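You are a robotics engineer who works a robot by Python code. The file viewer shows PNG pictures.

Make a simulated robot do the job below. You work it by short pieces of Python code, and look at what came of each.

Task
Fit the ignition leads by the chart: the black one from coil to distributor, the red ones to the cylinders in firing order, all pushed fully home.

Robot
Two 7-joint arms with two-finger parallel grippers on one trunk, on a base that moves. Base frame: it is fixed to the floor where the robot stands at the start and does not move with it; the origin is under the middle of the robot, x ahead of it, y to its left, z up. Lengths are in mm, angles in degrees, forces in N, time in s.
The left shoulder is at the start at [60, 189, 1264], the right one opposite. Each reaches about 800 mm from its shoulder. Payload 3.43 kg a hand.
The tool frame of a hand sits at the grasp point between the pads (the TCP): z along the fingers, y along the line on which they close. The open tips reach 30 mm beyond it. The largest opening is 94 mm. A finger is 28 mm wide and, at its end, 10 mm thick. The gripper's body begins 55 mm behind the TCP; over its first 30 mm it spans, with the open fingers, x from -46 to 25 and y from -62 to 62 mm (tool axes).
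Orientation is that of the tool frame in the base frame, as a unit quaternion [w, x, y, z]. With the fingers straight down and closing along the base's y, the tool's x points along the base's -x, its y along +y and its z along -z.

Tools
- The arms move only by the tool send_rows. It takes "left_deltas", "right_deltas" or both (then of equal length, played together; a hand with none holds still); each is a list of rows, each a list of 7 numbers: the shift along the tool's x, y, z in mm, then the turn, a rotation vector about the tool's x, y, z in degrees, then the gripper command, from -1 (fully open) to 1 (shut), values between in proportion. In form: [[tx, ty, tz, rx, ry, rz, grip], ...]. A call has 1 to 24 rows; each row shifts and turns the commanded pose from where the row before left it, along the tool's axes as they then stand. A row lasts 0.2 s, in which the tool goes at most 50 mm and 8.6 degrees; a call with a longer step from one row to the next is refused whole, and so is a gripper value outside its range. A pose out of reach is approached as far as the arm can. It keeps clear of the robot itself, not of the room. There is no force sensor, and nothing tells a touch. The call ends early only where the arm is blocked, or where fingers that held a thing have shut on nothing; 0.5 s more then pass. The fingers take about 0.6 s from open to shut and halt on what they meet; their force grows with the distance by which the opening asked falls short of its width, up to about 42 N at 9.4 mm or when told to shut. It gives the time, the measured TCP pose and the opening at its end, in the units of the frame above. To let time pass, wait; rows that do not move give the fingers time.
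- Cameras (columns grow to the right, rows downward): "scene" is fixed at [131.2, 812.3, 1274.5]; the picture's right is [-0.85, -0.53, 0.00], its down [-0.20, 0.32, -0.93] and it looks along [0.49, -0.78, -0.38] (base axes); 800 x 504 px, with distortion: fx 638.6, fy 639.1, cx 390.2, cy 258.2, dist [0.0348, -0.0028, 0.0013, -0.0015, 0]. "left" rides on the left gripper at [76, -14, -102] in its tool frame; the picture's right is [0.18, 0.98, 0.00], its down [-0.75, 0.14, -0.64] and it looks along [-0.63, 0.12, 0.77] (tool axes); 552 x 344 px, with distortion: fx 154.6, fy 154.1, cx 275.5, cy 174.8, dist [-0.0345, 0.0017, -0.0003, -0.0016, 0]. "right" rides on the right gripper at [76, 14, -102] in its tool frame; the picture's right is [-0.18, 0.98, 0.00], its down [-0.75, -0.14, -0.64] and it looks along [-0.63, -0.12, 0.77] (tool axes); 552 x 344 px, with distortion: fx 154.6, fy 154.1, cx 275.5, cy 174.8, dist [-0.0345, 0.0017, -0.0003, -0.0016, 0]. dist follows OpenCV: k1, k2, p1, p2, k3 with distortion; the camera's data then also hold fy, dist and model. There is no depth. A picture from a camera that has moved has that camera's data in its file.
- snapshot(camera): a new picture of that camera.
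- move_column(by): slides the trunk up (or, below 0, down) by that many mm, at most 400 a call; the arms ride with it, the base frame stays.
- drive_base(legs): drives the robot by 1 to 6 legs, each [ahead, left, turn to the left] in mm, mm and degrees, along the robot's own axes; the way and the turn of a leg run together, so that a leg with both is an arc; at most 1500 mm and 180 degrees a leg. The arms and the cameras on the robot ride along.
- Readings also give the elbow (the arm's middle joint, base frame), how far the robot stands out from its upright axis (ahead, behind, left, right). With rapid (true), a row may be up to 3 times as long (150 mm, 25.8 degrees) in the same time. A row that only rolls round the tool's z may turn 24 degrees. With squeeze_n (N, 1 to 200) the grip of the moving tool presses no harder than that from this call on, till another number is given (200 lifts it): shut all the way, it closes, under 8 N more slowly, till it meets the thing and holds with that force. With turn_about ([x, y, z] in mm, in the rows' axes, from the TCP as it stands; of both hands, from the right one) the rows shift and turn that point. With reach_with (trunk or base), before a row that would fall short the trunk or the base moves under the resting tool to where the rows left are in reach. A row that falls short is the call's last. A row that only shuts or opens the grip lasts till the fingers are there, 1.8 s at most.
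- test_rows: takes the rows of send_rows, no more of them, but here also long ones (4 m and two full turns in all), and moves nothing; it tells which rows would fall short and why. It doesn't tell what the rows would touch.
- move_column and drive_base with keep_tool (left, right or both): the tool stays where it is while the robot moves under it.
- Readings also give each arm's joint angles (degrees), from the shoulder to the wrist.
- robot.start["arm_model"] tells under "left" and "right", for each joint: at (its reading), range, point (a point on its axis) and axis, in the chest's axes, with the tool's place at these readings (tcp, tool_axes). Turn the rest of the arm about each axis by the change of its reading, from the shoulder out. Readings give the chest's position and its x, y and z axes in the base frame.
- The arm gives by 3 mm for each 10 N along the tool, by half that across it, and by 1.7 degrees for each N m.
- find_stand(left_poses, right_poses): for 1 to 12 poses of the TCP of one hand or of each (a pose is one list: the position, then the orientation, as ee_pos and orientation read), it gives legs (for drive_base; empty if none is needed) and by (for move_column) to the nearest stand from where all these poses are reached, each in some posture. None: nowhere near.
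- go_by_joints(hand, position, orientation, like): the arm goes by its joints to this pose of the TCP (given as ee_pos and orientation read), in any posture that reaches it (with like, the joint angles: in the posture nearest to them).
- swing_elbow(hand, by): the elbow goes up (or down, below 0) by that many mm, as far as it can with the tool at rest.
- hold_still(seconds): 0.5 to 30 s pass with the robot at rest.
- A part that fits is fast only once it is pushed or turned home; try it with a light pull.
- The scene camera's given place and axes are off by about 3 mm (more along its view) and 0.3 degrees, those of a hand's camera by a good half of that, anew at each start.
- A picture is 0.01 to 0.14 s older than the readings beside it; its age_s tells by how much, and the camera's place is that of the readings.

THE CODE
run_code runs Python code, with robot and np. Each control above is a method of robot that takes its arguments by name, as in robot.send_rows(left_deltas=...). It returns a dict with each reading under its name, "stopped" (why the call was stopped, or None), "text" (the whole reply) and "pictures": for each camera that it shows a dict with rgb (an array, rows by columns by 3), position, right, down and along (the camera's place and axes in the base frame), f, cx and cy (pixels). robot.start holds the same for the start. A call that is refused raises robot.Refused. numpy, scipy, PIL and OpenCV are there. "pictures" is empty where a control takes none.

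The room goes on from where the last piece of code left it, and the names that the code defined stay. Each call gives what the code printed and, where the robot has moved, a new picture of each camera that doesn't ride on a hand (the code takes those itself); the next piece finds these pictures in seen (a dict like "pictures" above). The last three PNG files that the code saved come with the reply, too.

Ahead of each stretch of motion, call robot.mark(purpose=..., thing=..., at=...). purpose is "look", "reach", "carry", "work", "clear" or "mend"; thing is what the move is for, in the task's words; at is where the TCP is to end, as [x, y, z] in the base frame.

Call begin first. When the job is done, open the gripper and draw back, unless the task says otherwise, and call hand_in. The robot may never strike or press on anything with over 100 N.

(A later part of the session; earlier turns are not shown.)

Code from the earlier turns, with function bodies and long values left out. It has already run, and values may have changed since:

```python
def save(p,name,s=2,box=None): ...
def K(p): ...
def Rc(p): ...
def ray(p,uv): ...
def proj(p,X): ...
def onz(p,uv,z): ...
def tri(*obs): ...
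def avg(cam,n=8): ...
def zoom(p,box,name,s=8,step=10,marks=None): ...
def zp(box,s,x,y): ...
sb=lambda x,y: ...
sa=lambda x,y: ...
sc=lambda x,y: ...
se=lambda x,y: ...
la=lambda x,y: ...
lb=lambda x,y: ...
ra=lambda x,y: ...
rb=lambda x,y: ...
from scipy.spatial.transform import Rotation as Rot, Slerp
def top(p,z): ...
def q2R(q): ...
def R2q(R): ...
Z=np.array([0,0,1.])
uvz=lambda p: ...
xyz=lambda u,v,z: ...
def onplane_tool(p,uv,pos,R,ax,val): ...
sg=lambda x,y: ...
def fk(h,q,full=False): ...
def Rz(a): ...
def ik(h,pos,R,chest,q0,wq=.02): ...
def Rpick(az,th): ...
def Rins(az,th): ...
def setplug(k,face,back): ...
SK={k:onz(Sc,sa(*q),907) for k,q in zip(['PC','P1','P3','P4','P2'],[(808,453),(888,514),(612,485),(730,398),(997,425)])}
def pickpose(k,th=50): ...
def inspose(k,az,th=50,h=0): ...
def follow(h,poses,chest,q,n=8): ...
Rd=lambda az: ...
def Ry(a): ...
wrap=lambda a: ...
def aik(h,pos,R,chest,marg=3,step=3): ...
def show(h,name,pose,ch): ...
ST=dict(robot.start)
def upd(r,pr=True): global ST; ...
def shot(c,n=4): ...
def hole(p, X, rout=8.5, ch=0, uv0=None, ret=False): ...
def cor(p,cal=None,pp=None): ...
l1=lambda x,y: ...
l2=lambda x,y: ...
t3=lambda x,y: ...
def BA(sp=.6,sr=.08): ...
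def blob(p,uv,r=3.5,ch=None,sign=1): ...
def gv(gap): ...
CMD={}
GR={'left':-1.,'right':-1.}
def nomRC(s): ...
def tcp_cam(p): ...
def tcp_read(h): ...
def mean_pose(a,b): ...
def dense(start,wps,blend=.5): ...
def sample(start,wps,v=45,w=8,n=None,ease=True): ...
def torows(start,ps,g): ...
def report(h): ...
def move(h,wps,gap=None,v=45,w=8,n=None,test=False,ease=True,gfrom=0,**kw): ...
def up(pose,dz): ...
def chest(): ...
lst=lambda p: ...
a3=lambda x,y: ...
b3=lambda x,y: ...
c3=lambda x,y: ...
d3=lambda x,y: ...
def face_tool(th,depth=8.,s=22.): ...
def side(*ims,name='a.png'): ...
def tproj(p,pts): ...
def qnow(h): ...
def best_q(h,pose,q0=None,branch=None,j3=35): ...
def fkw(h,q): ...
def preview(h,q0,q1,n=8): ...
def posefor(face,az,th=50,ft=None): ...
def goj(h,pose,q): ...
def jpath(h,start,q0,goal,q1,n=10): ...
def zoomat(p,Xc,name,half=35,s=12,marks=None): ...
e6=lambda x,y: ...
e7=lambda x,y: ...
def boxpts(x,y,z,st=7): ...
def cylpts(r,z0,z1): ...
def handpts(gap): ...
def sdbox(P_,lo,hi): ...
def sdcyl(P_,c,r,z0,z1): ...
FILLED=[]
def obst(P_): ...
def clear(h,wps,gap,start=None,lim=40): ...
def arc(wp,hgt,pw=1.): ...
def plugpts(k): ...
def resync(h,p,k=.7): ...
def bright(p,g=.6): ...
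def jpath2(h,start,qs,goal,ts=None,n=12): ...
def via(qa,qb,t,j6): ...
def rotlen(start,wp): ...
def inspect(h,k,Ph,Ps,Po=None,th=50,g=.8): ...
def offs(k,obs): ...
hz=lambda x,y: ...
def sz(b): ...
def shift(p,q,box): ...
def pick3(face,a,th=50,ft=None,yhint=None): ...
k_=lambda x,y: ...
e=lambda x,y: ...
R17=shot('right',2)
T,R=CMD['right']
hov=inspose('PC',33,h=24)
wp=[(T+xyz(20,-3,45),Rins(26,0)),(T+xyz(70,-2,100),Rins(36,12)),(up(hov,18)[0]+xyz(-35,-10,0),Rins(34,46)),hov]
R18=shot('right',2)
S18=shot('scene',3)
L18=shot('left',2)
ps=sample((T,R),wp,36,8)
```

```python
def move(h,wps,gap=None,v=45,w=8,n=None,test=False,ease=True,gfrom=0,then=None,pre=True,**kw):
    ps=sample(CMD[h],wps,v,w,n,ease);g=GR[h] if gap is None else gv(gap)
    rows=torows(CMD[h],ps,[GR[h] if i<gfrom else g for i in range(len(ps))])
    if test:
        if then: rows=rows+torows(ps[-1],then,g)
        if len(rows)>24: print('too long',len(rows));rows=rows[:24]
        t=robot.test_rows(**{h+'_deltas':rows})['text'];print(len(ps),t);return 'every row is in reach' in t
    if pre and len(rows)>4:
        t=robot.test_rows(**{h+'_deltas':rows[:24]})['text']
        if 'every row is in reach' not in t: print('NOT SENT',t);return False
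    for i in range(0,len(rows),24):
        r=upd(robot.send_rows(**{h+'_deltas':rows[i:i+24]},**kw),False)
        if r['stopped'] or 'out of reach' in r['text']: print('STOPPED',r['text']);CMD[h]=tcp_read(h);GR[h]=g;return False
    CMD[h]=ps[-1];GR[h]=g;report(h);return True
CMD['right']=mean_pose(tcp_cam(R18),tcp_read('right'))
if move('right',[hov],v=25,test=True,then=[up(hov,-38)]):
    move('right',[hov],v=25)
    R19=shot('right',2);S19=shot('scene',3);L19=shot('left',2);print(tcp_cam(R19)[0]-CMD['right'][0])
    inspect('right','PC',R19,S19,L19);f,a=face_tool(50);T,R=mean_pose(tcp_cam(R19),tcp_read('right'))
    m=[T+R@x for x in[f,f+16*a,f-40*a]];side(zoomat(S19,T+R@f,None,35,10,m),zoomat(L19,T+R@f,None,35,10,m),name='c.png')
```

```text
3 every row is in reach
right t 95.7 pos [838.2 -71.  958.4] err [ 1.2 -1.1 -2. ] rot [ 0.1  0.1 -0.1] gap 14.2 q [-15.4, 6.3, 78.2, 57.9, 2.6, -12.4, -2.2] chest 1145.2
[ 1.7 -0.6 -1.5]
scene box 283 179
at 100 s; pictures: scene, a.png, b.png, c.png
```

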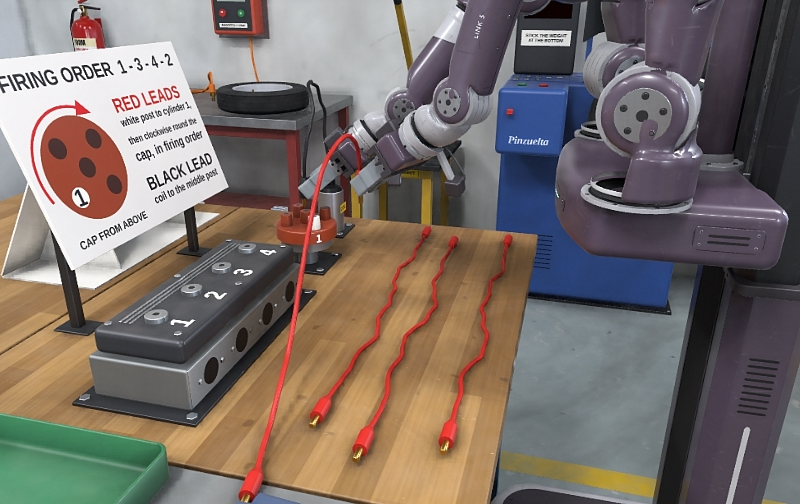

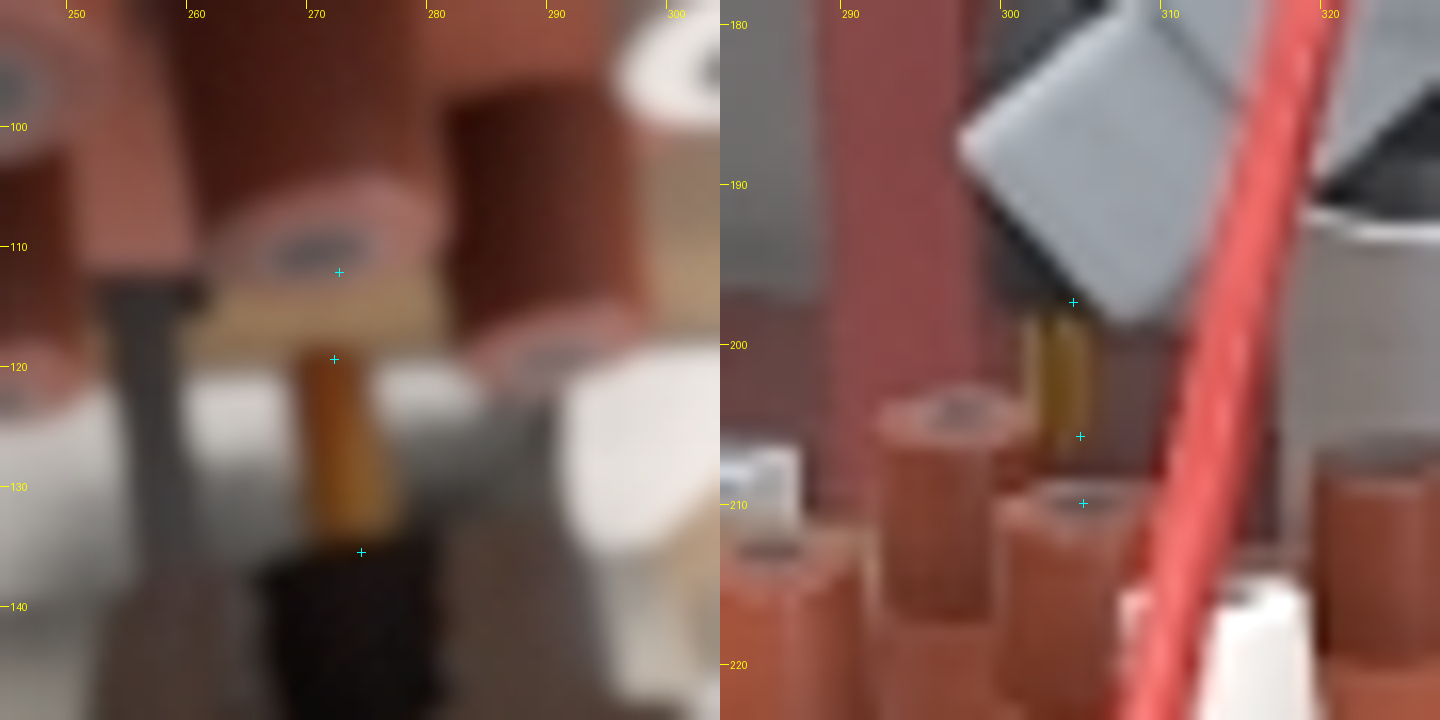

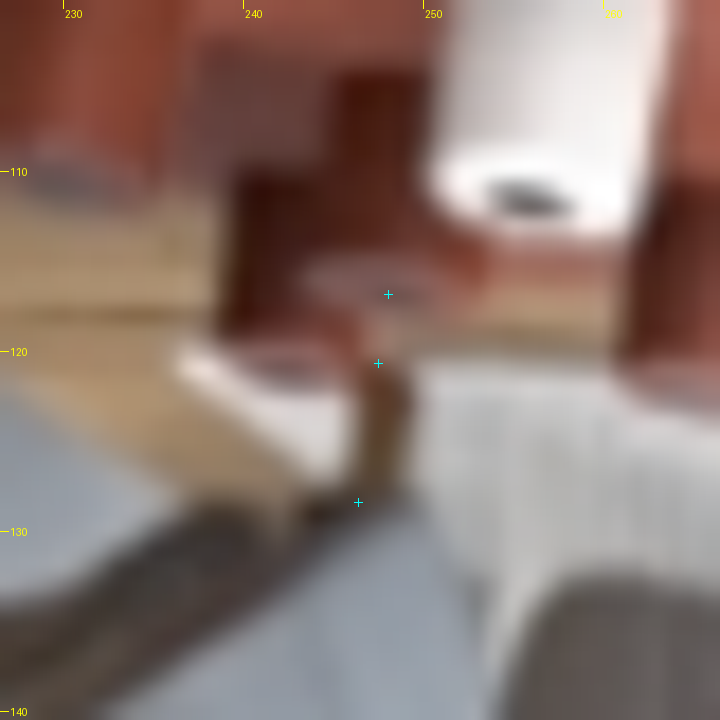

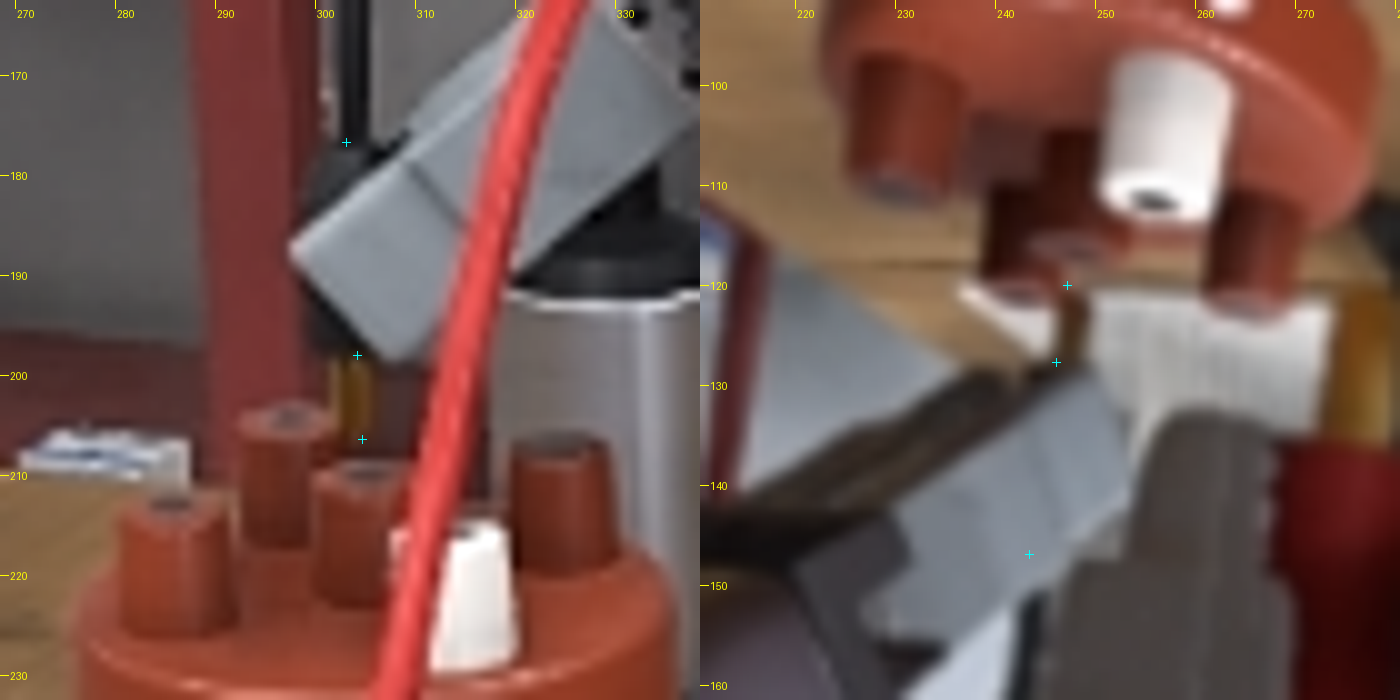

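```python
s_=sz((283,179));lz=lambda x,y:zp((227,101),18,x,y)
d=offs('PC',[(R19,hz(335,385),hz(322,250)),(S19,s_(1060,415),s_(1085,502))])
offs('PC',[(R19,hz(335,385),hz(322,250)),(L19,lz(386,400),lz(376,290))])
def retilt(pose,dth,ft):
    T,R=pose;tip=T+R@ft;R2=R@Ry(-dth);return tip-R2@ft,R2
f,a=face_tool(50)
T,R=retilt(CMD['right'],-2.5,f+16*a);print(np.degrees(np.arccos(-R[2,2])));T=T+d
robot.mark(purpose='work',thing='black lead into the middle post',at=lst(T-24*Z))
move('right',[(T-2*Z,R),(T-5*Z,R),(T-16*Z,R)],v=5,w=2)
R20=shot('right',2);S20=shot('scene',2);print(tcp_cam(R20)[0]-CMD['right'][0])
inspect('right','PC',R20,S20)
```

```text
lateral [0.51, -2.3] shift [-2.41, -0.7]
lateral [0.51, -2.85] shift [-4.79, -1.96]
47.499999999999986
right t 102.6 pos [837.7 -70.5 946.4] err [ 1.4 -1.   1. ] rot [ 0.3 -0.8  0. ] gap 14.2 q [-15.8, 8.7, 77.2, 57.3, 5.5, -11.5, -4.8] chest 1146.0
[0.2 1.1 0.9]
scene box 283 179
at 105 s; pictures: scene, a.png
```

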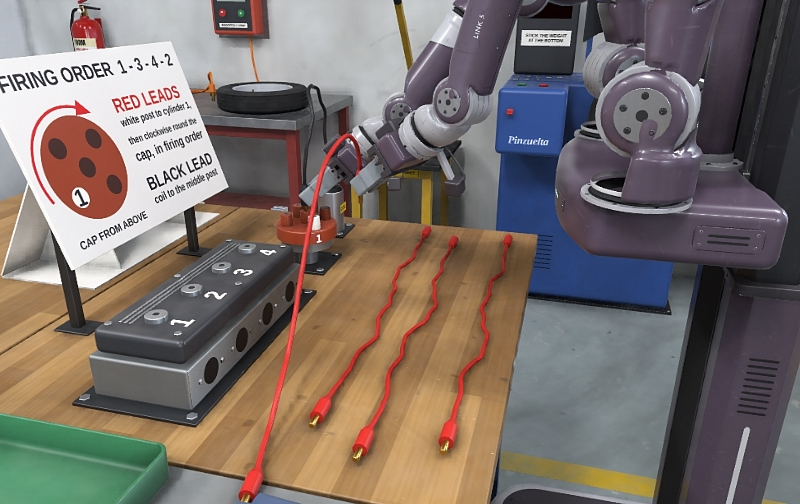

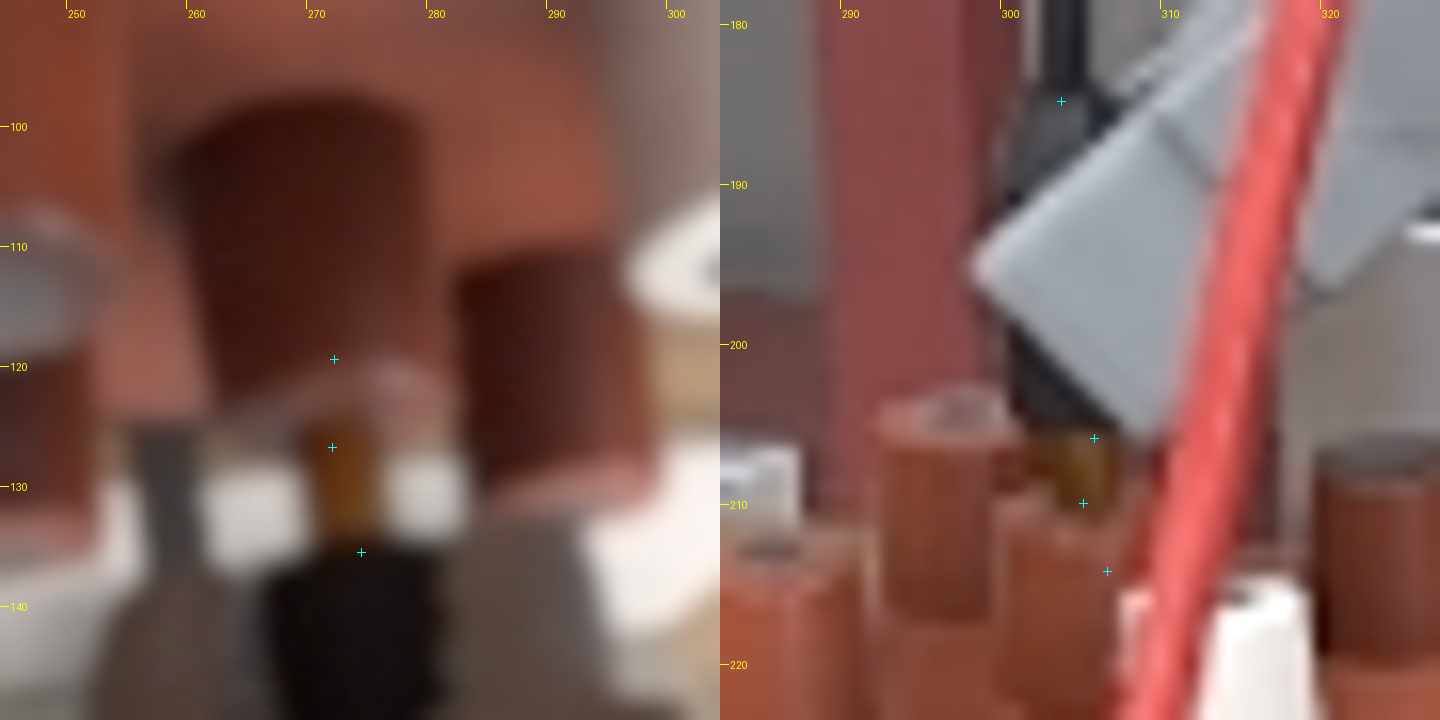

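```python
move('right',[up(CMD['right'],-18.5)],v=5,pre=False)
R21=shot('right',2);S21=shot('scene',2);print(tcp_cam(R21)[0]-CMD['right'][0])
inspect('right','PC',R21,S21,g=.6)
```

```text
right t 109.8 pos [836.9 -69.9 934.2] err [ 0.6 -0.4  7.3] rot [ 0.6 -1.4  0. ] gap 14.8 q [-15.9, 11.1, 77.6, 56.1, 6.0, -13.8, -5.1] chest 1146.6
[-0.1 -0.2  7.4]
scene box 283 179
at 112 s; pictures: scene, a.png
```

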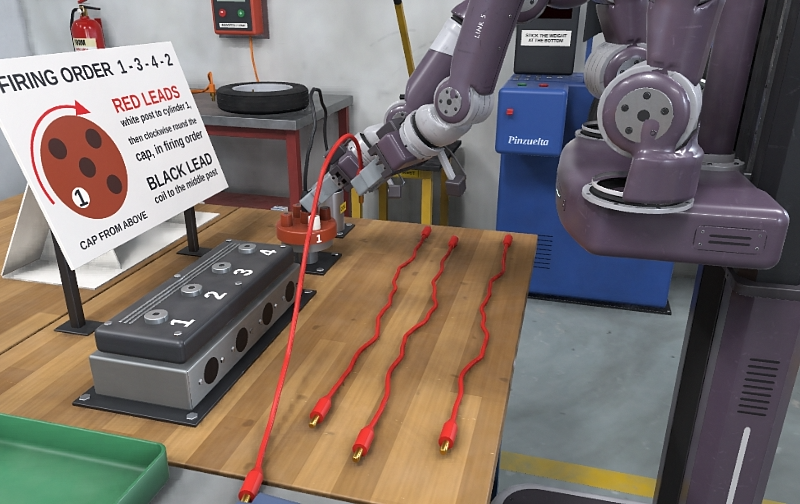

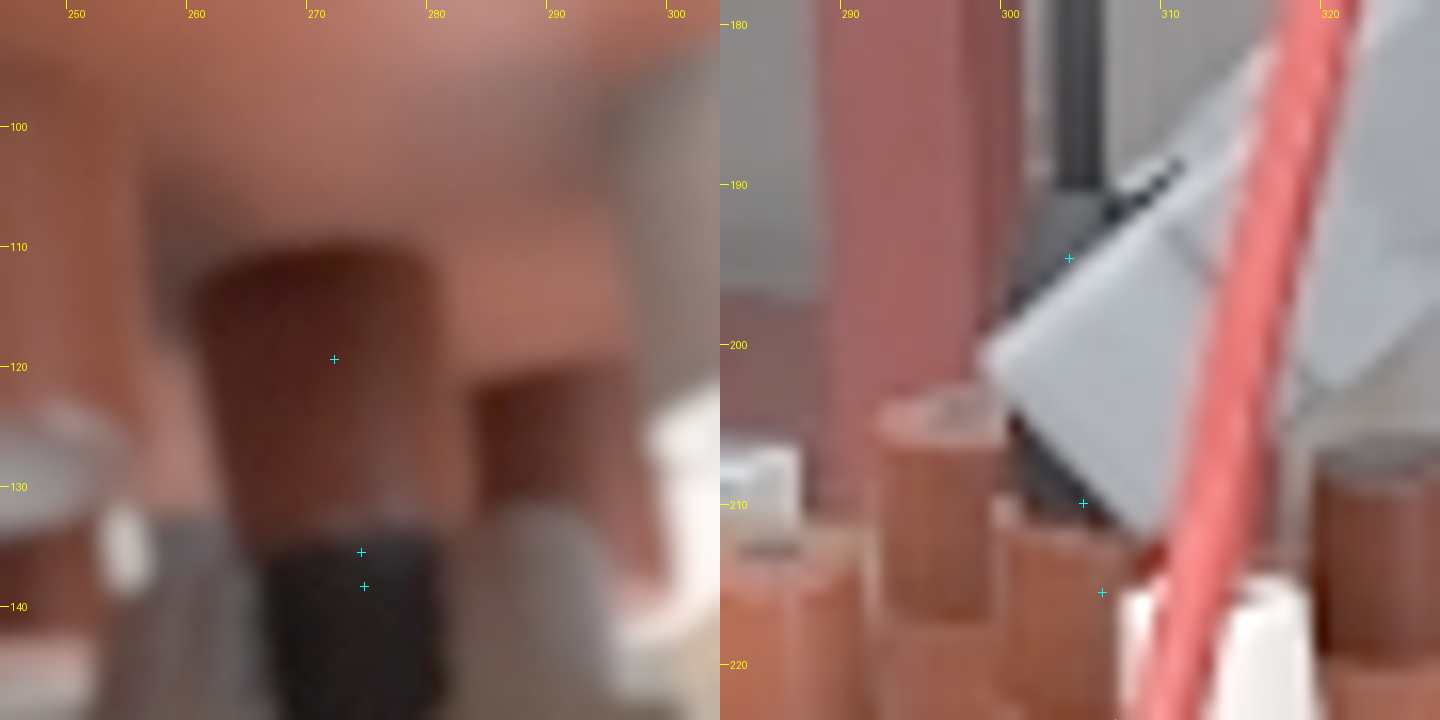

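```python
move('right',[up(CMD['right'],11)],v=6)
R22=shot('right',2);S22=shot('scene',2);print(tcp_cam(R22)[0]-CMD['right'][0],shift(R21,R22,(258,105,283,128)))
inspect('right','PC',R22,S22,g=.6)
FILLED[:]=['coil','PC']
```

```text
right t 116.7 pos [837.  -67.9 934.8] err [ 0.7  1.6 -3.1] rot [ 0.4 -0.1  0.1] gap 14.8 q [-15.9, 10.5, 77.0, 56.8, 6.2, -12.2, -5.3] chest 1145.6
[ 0.7 -0.1 -3. ] (-0.125, 0.125, 0.996)
scene box 283 179
at 120 s; pictures: scene, a.png
```

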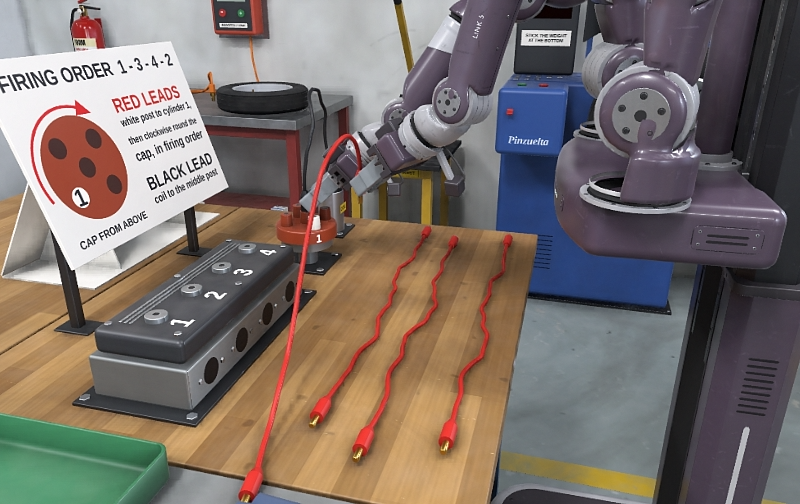

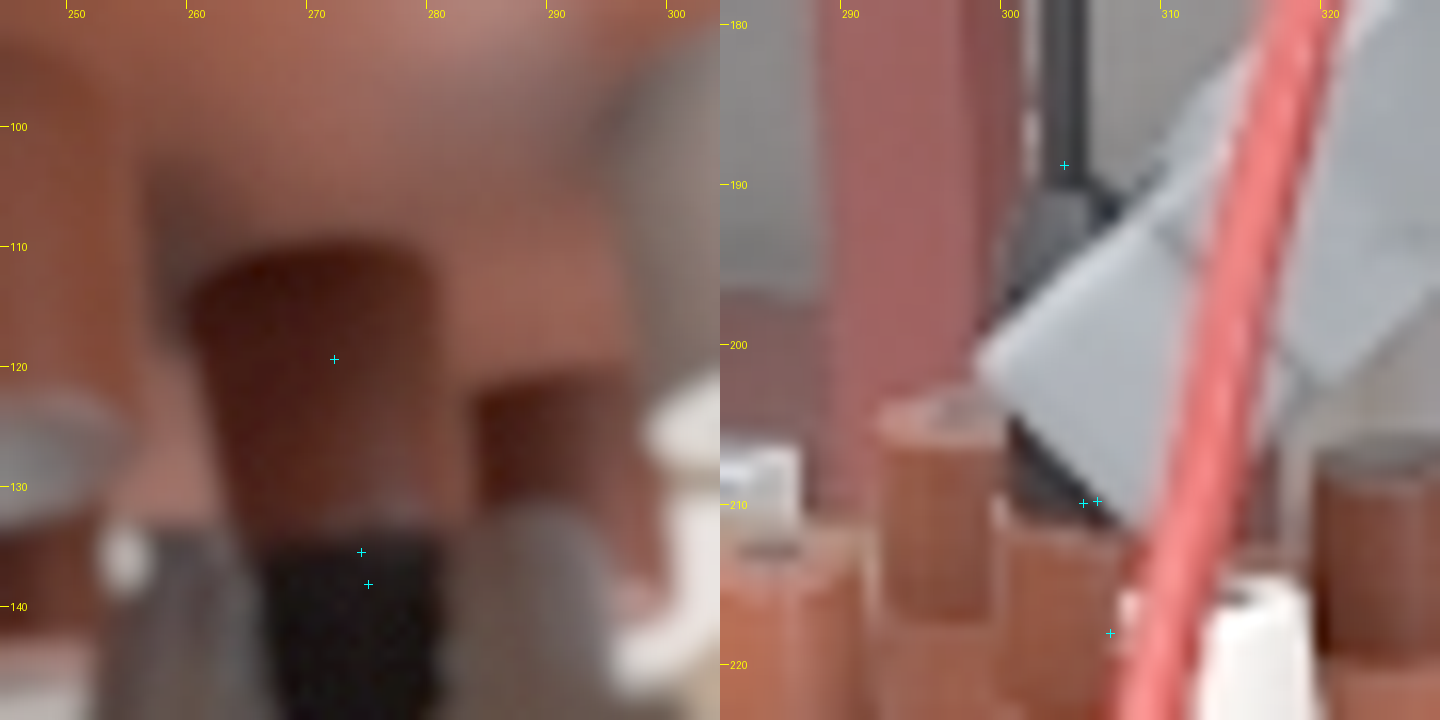

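```python
def back(pose,d,dz=0):
    z=pose[1][:,2].copy();z[2]=0;z/=np.linalg.norm(z);return (pose[0]-d*z+dz*Z,pose[1])
def shoulder(h):
    c,Rch=chest();return c+Rch@np.array([58,189.6 if h=='left' else -188.1,0])
def inplane(h,pos,th,yaw=0):
    d=pos-shoulder(h);az=np.degrees(np.arctan2(d[1],d[0]));return (pos,Rins(az,th)@Rz(-yaw))
r1=back(CMD['right'],45,22)
park=(xyz(565,-650,950),Rins(60,0))
wpR=[r1,inplane('right',xyz(645,-430,960),12,15),inplane('right',xyz(600,-530,955),0,40),park]
for w_ in wpR: print(np.round(best_q('right',w_,None,j3=55)))
clear('right',wpR,30);move('right',wpR,gap=36,test=True,gfrom=2,then=[up(pickpose('C2'),35),pickpose('C2')])
hovL=inspose('P1',6,h=24);wpL=[up(back(hovL,40),16),hovL];clear('left',wpL+[up(hovL,-24)],30);print(best_q('left',hovL,None,-1))
```

```text
[-16.  10.  58.  88.   1. -23.  -1.]
[ -2.  -2.  57.  92.  -0.  21. -15.]
[ 15.  -0.  55.  91.   0.  33. -40.]
[ 36.   2.  56.  86.   0.  35. -78.]
{'cap': (30.0, 'fing', '1/31'), 'posts': (6.6, 'fing', '1/31'), 'plugPC': (5.2, 'fing', '1/31')}
12 right hand would fall short: row 6, 7, 8, 9, 10, 11, 12, 13, 14 (row 6: the arm can't take that pose from this posture; short by 23.0 mm and 5.0 degrees; another posture of the arm reaches the last pose; with reach_with the robot looks for a place from which the rows are in reach)
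{'cap': (25.5, 'fing', '14/14'), 'posts': (6.7, 'fing', '14/14'), 'plugPC': (14.7, 'fing', '14/14')}
[-27.   28.4  34.   94.6  24.4 -28.4 -12.2]
at 123 s; pictures: scene
```

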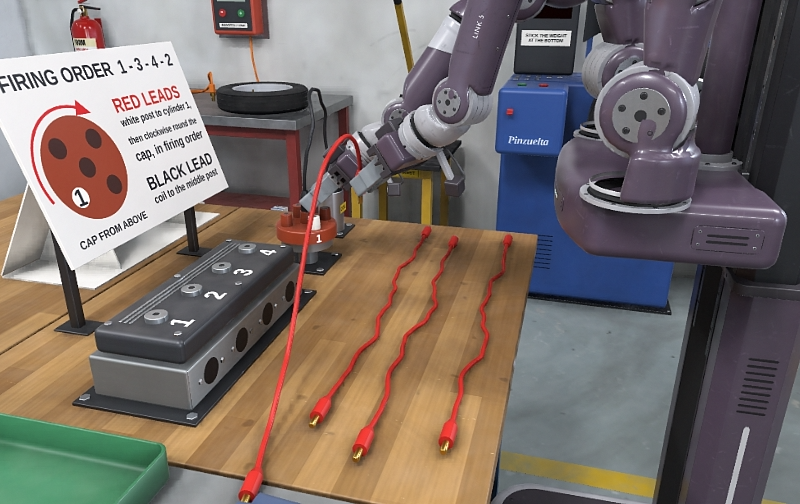

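```python
def transit(h,start,goal,qa,qb,win=14,n=16):
    if qa[5]*qb[5]>0: return jpath2(h,start,[qa,qb],goal,n=n)
    s=np.sign(qa[5]);w1=min(win,abs(qa[5]));w2=min(win,abs(qb[5]))
    vec=lambda j5,j6:np.array([j6*np.cos(np.radians(j5)),j6*np.sin(np.radians(j5))])
    pts=np.array([vec(qa[4],qa[5]),vec(0,s*w1),vec(0,-s*w2),vec(qb[4],qb[5])])
    L=np.r_[0,np.cumsum(np.linalg.norm(np.diff(pts,axis=0),axis=1)+1e-3)];L/=L[-1]
    ts=np.linspace(0,1,61);qs=[]
    for t in ts:
        q=qa+(qb-qa)*t;v=np.array([np.interp(t,L,pts[:,i]) for i in(0,1)]);tot=q[4]+q[6]
        sg_=s if t<=L[1] else -s if t>=L[2] else (np.sign(v[0]) or 1)
        q[5]=sg_*np.linalg.norm(v);q[4]=np.degrees(np.arctan2(sg_*v[1],sg_*v[0])) if abs(q[5])>1e-6 else 0;q[6]=tot-q[4];qs.append(q)
    return jpath2(h,start,qs,goal,ts,n=n)
qa=best_q('right',r1,None,-1,j3=60);qb=best_q('right',park,qa,1,j3=55)
wpR=[r1]+transit('right',r1,park,qa,qb)
for p,_ in wpR[::3]:print(uvz(p))
clear('right',wpR,30);move('right',wpR,gap=36,test=True,gfrom=2,then=[up(pickpose('C2'),35),pickpose('C2')])
```

```text
[ 741.2 -311.7  959.9]
[ 738.8 -392.5  948.6]
[ 719.5 -470.3  941.3]
[ 684.9 -539.   938.4]
[ 638.5 -595.8  940.1]
[ 584.2 -638.8  946.7]
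{'cap': (30.0, 'fing', '1/32'), 'posts': (6.6, 'fing', '1/32'), 'plugPC': (3.3, 'fing', '1/32')}
12 every row is in reach
at 123 s; pictures: scene
```

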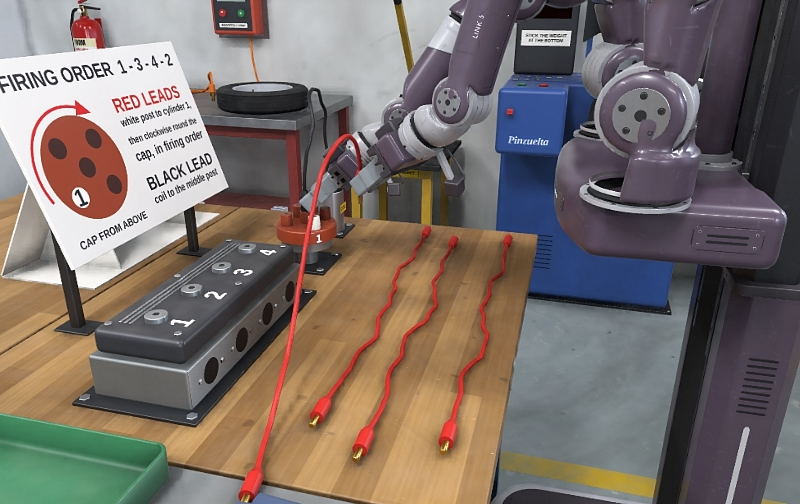

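```python
def move2(spec,test=False):
    # spec: hand -> (poses, gap, rows to wait first)
    rows={}
    for h,(ps,gap,w0) in spec.items():
        g=GR[h] if gap is None else gv(gap);rows[h]=[[0,0,0,0,0,0,GR[h]]]*w0+torows(CMD[h],ps,g)
    n=max(len(r) for r in rows.values());assert n<=24,n
    for h in rows: rows[h]+=[[0,0,0,0,0,0,rows[h][-1][6]]]*(n-len(rows[h]))
    kw={h+'_deltas':rows[h] for h in rows};t=robot.test_rows(**kw)['text']
    if test or 'every row is in reach' not in t: print('not sent',n,t);return test and 'every row is in reach' in t
    r=upd(robot.send_rows(**kw),False);bad=r['stopped'] or 'out of reach' in r['text']
    for h in rows: GR[h]=rows[h][-1][6];CMD[h]=tcp_read(h) if bad else spec[h][0][-1];report(h)
    if bad: print('STOPPED',r['text'])
    return not bad
CMD['left']=(CMD['left'][0]+np.array([-.4,-1.2,-1.3]),CMD['left'][1])
robot.mark(purpose='clear',thing='black lead, distributor end',at=lst(park[0]))
ok=move('right',[up(CMD['right'],-1.5)],gap=32,n=2) and move('right',wpR,gap=36)
if ok:
    robot.mark(purpose='carry',thing='red lead 1, distributor end',at=lst(hovL[0]))
    move('left',wpL,v=36)
L23=shot('left',2);S23=shot('scene',3);R23=shot('right',1);print(tcp_cam(L23)[0]-CMD['left'][0])
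save(L23,'l.png',3);inspect('left','P1',L23,S23);save(R23,'r.png',3)
```

```text
right t 123.8 pos [833.7 -68.7 937.4] err [-2.6  0.8  1. ] rot [ 0.4 -0.1  0.1] gap 31.9 q [-16.2, 10.2, 77.1, 57.3, 7.1, -12.3, -5.9] chest 1145.8
right t 127.4 pos [ 720.  -466.3  950.6] err [-3.1  1.5  0.6] rot [ 0.2 -0.3  0.4] gap 35.8 q [36.4, 0.0, 60.3, 84.9, 0.5, 34.4, -78.3] chest 1149.8
left t 130.0 pos [800.9 -41.3 959.4] err [ 0.7  0.2 -1. ] rot [-0.  -0.1 -0.1] gap 15.6 q [-26.9, 23.9, 45.0, 86.6, 25.3, -27.0, -13.2] chest 1152.5
[ 0.7  0.7 -0.5]
scene box 291 185
at 134 s; pictures: scene, l.png, a.png, r.png
```

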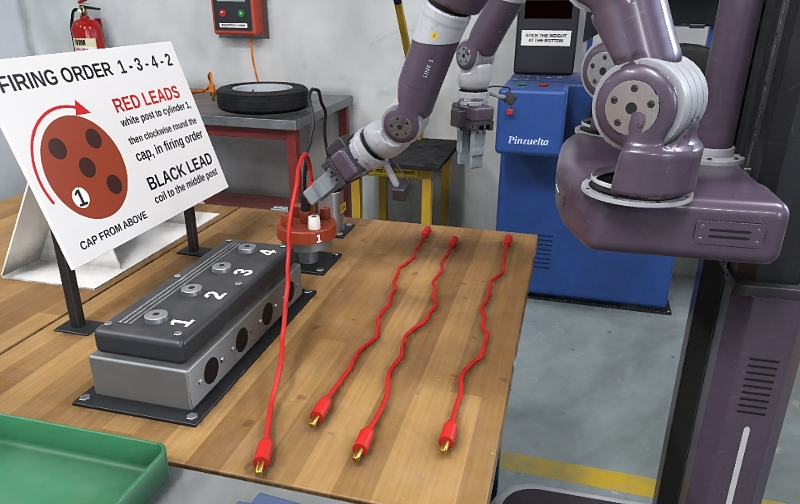

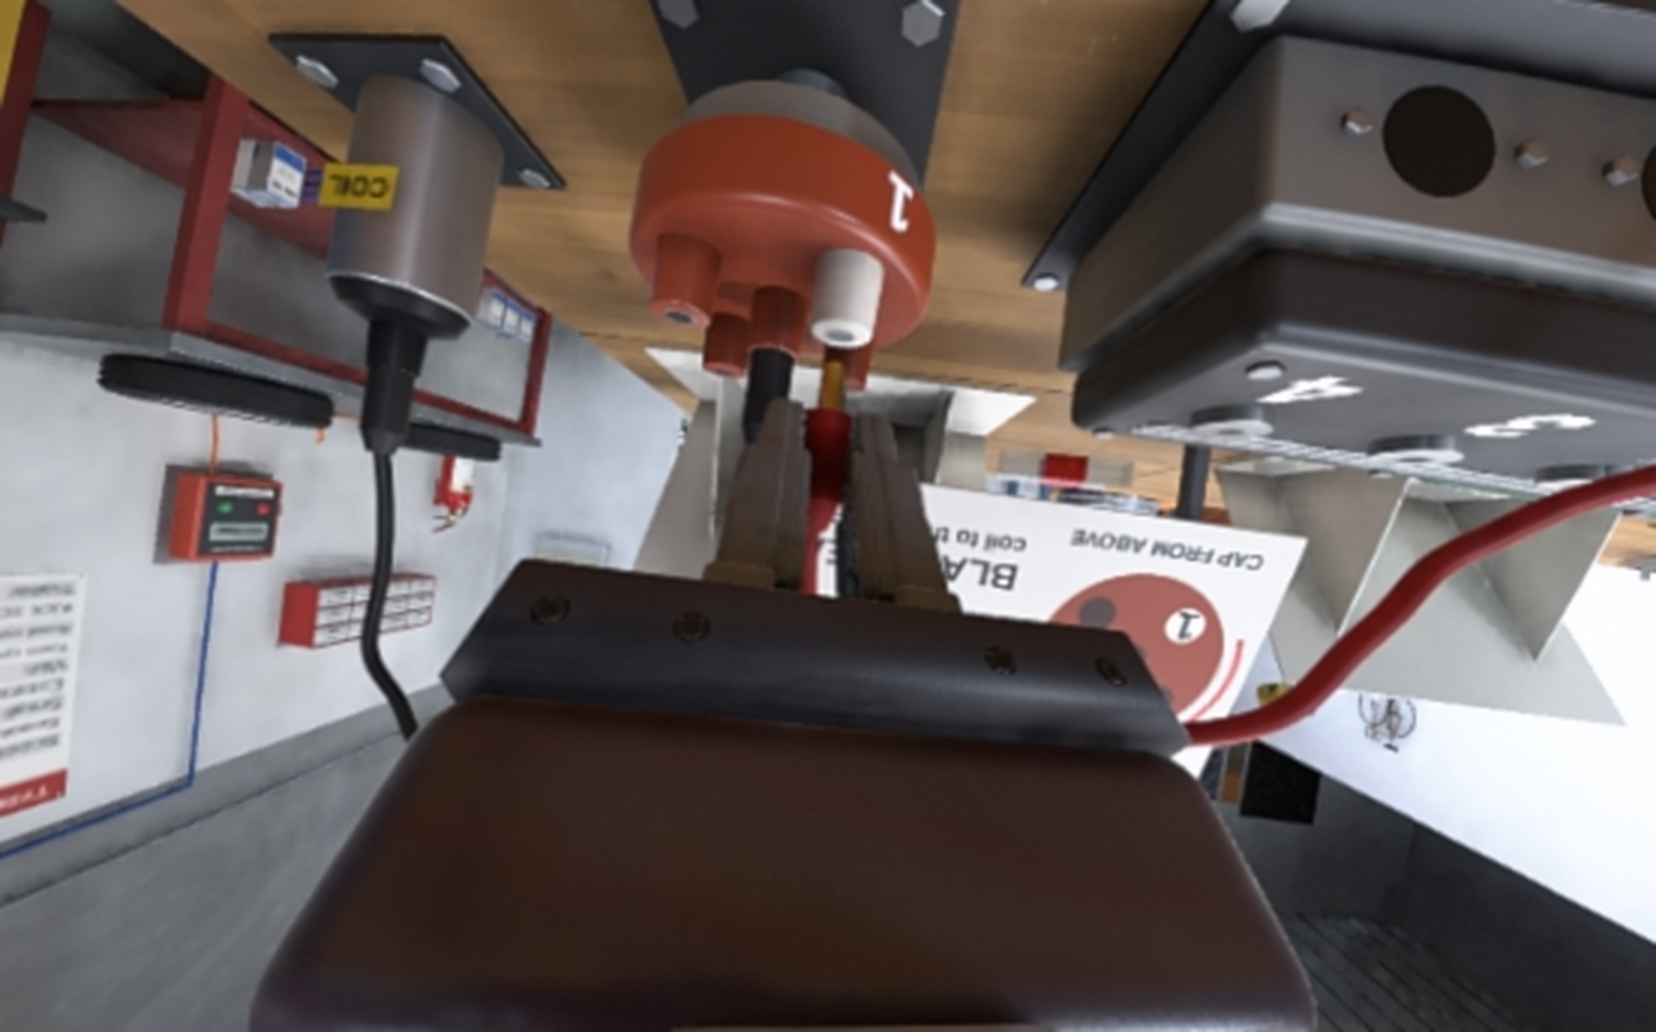

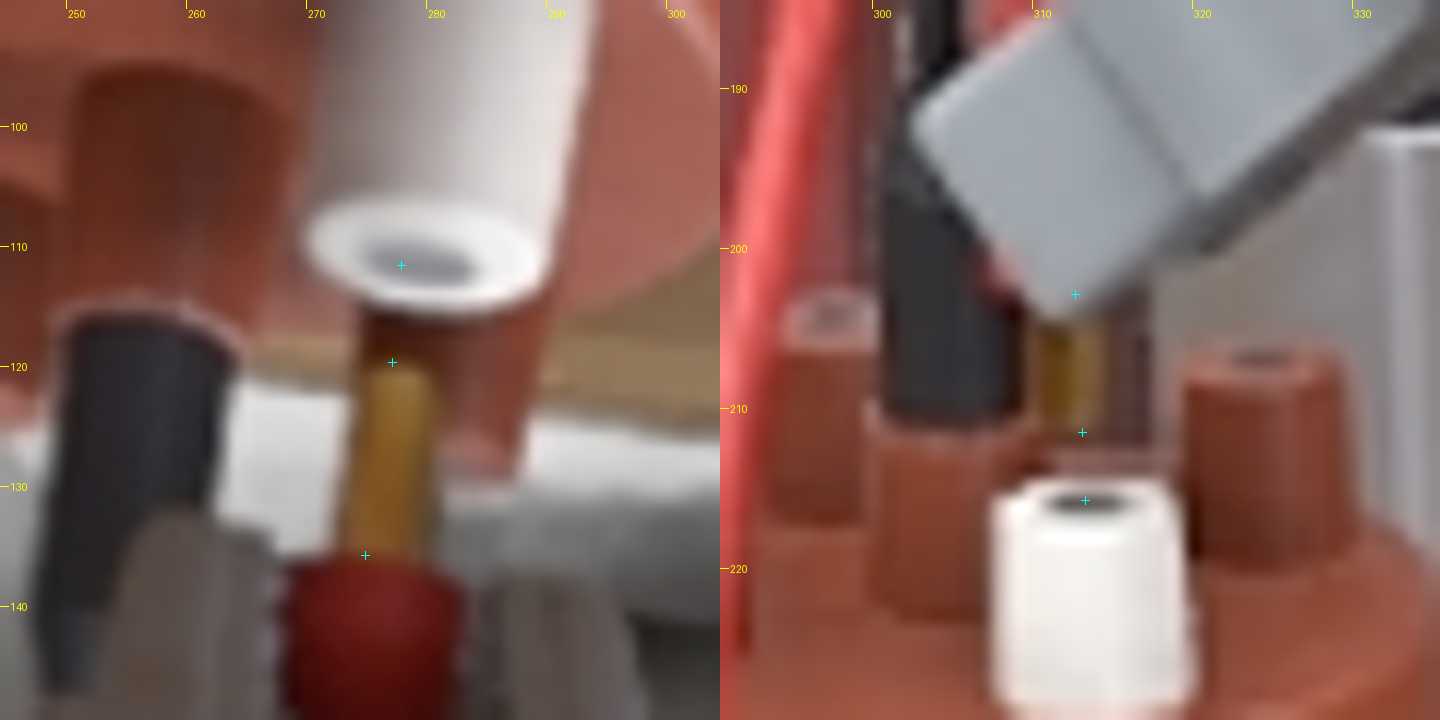

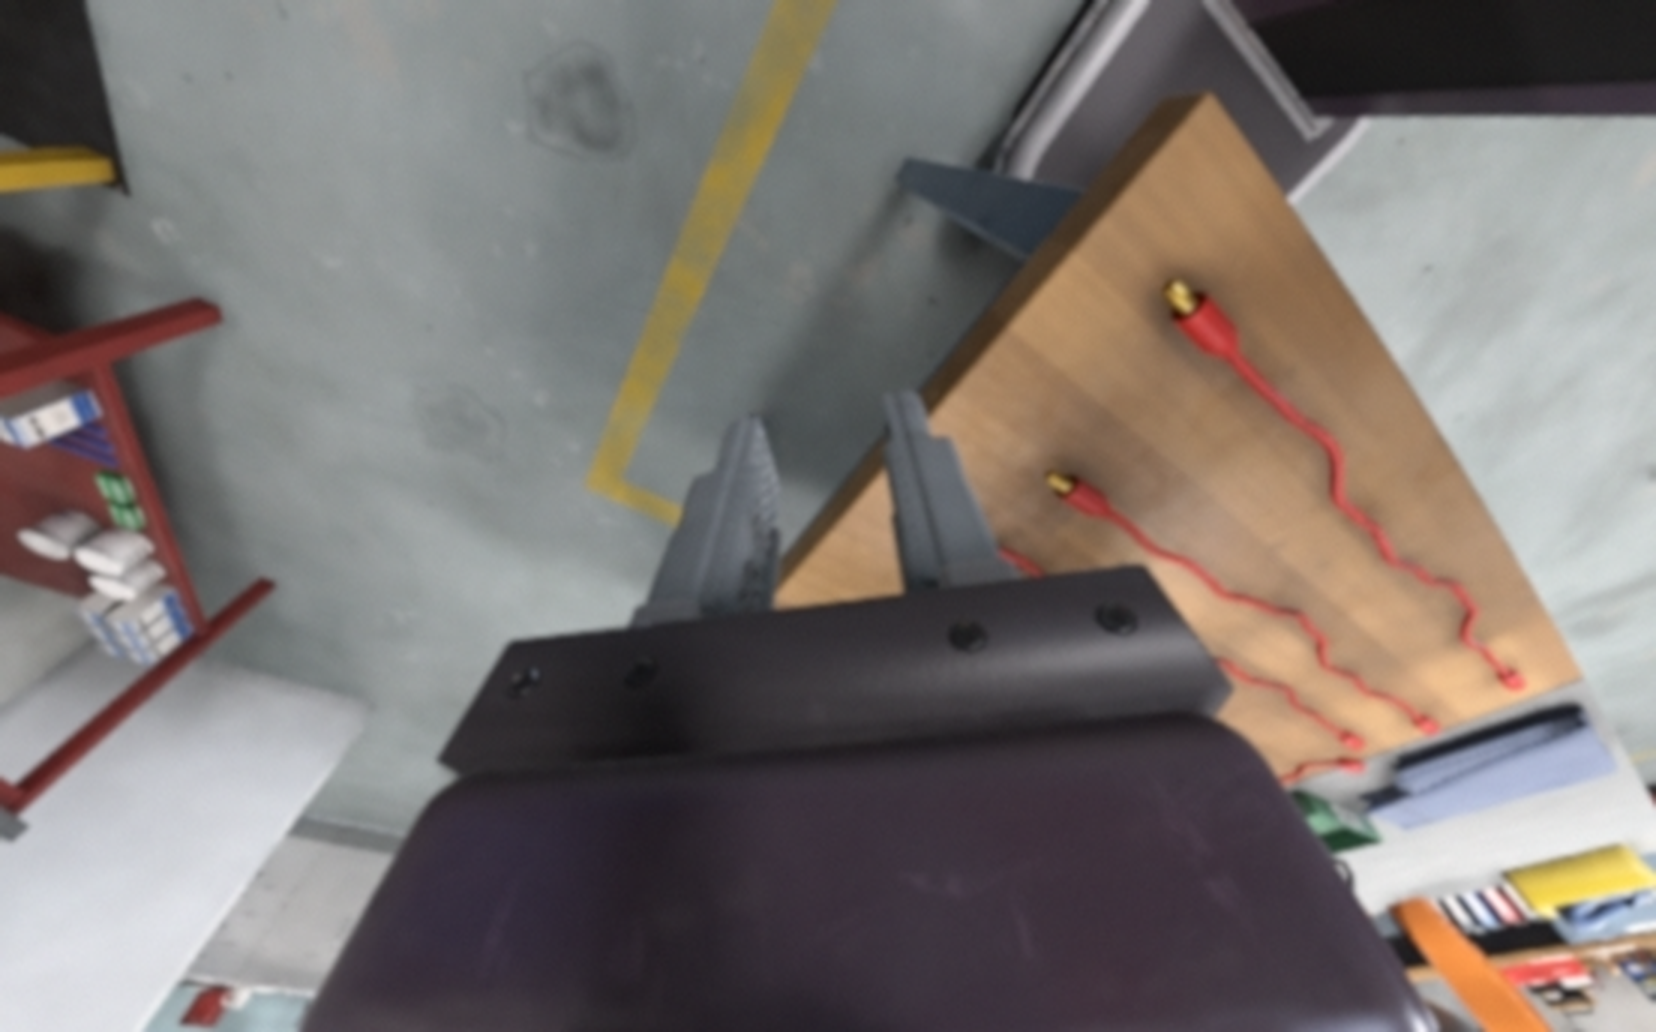

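```python
s_=sz((291,185))
d=offs('P1',[(L23,hz(398,400),hz(420,263)),(S23,s_(1068,395),s_(1086,502))])
T,R=CMD['left'];T=T+d
robot.mark(purpose='work',thing='red lead 1 into the white post',at=lst(T-24*Z))
move('left',[(T-2*Z,R),(T-5*Z,R),(T-15*Z,R)],v=5,pre=False)
L24=shot('left',1);S24=shot('scene',1);print(tcp_cam(L24)[0]-CMD['left'][0])
inspect('left','P1',L24,S24)
```

```text
lateral [0.16, -1.42] shift [-1.69, -0.17]
left t 135.3 pos [799.3 -42.5 945.2] err [ 0.8 -0.9 -0.2] rot [-0.  -0.1 -0.1] gap 15.6 q [-26.9, 25.3, 46.1, 85.7, 23.9, -28.6, -11.6] chest 1152.5
[-0.4 -0.1  2.8]
scene box 291 185
at 136 s; pictures: scene, a.png
```

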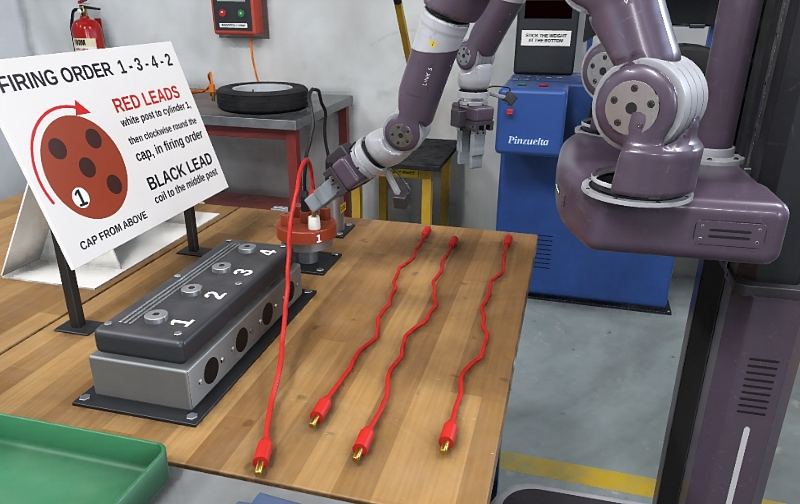

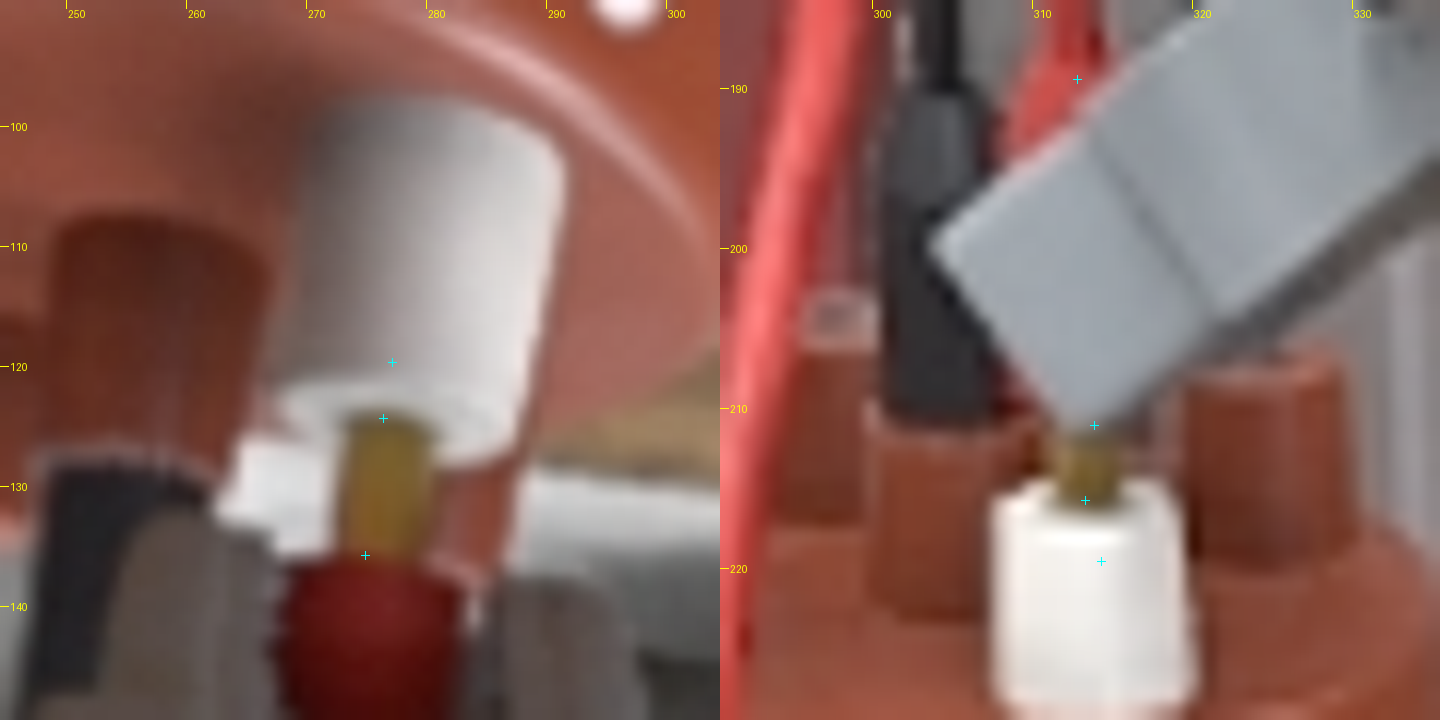

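```python
def defl(h,p): return (mean_pose(tcp_cam(p),tcp_read(h))[0]-CMD[h][0])[2]
def press(h,k,dist,free=0.,need=None):
    z0=CMD[h][0][2]
    move(h,[up(CMD[h],-dist)],v=5,pre=False)
    a=shot(h,1);e=defl(h,a)-free;print('give',round(e,1),'face above socket',round((tcp_read(h)[0]+tcp_read(h)[1]@face_tool(50)[0]-SK[k])[2],1))
    if need is not None and dist-e<need-1.5:
        print('not home yet');side(zoom(bright(a,.7),(252,100,302,150),None,14),name='b.png');return a,None,None
    move(h,[up(CMD[h],e+2)],v=6,pre=False)
    b=shot(h,1);s=shot('scene',2);print('pull',round(defl(h,b)-free,1),shift(a,b,(262,108,288,130)))
    side(*[zoom(bright(p,.7),(252,100,302,150),None,14) for p in(a,b)],name='b.png');inspect(h,k,b,s);return a,b,s
La,Lb,S25=press('left','P1',19.5,-.5,need=10.5)
```

```text
left t 136.7 pos [798.4 -41.9 936.6] err [-0.1 -0.3 10.7] rot [ 0.1 -1.4 -0.3] gap 15.6 q [-26.9, 27.2, 47.3, 84.2, 22.4, -31.1, -9.9] chest 1153.5
give 11.1 face above socket 0.8
not home yet
at 137 s; pictures: scene, b.png
```

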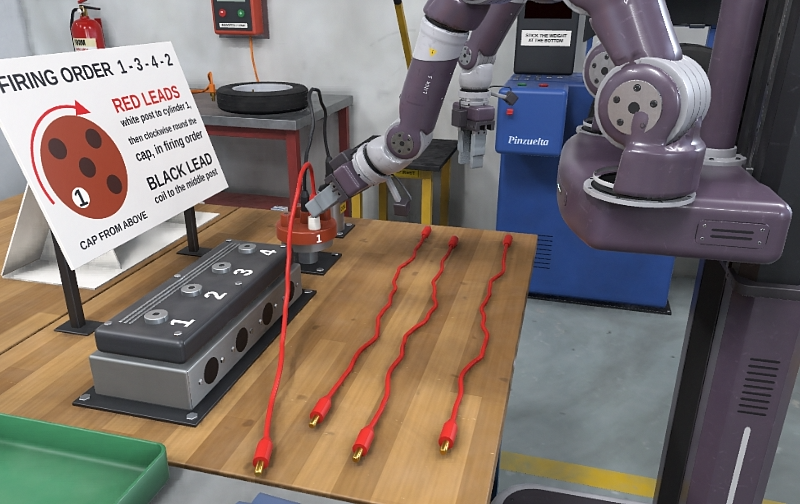

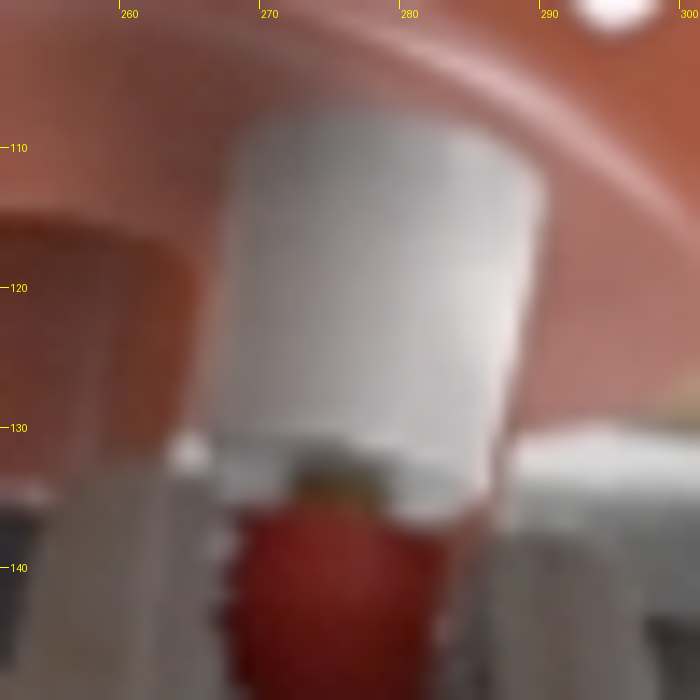

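```python
move('left',[back(CMD['left'],-.7,-3)],n=2)
Lc_=shot('left',1);print(defl('left',Lc_),shift(La,Lc_,(262,108,288,130)))
side(*[zoom(bright(p,.7),(252,100,302,150),None,14) for p in(La,Lc_)],name='b.png')
```

```text
left t 137.3 pos [798.3 -42.9 932. ] err [-0.9 -1.3  9.1] rot [ 0.2 -1.3 -0.1] gap 15.6 q [-26.8, 27.7, 47.4, 83.8, 22.1, -31.1, -9.7] chest 1153.3
9.337809055031926 (-0.75, 3.375, 0.99)
at 137 s; pictures: scene, b.png
```

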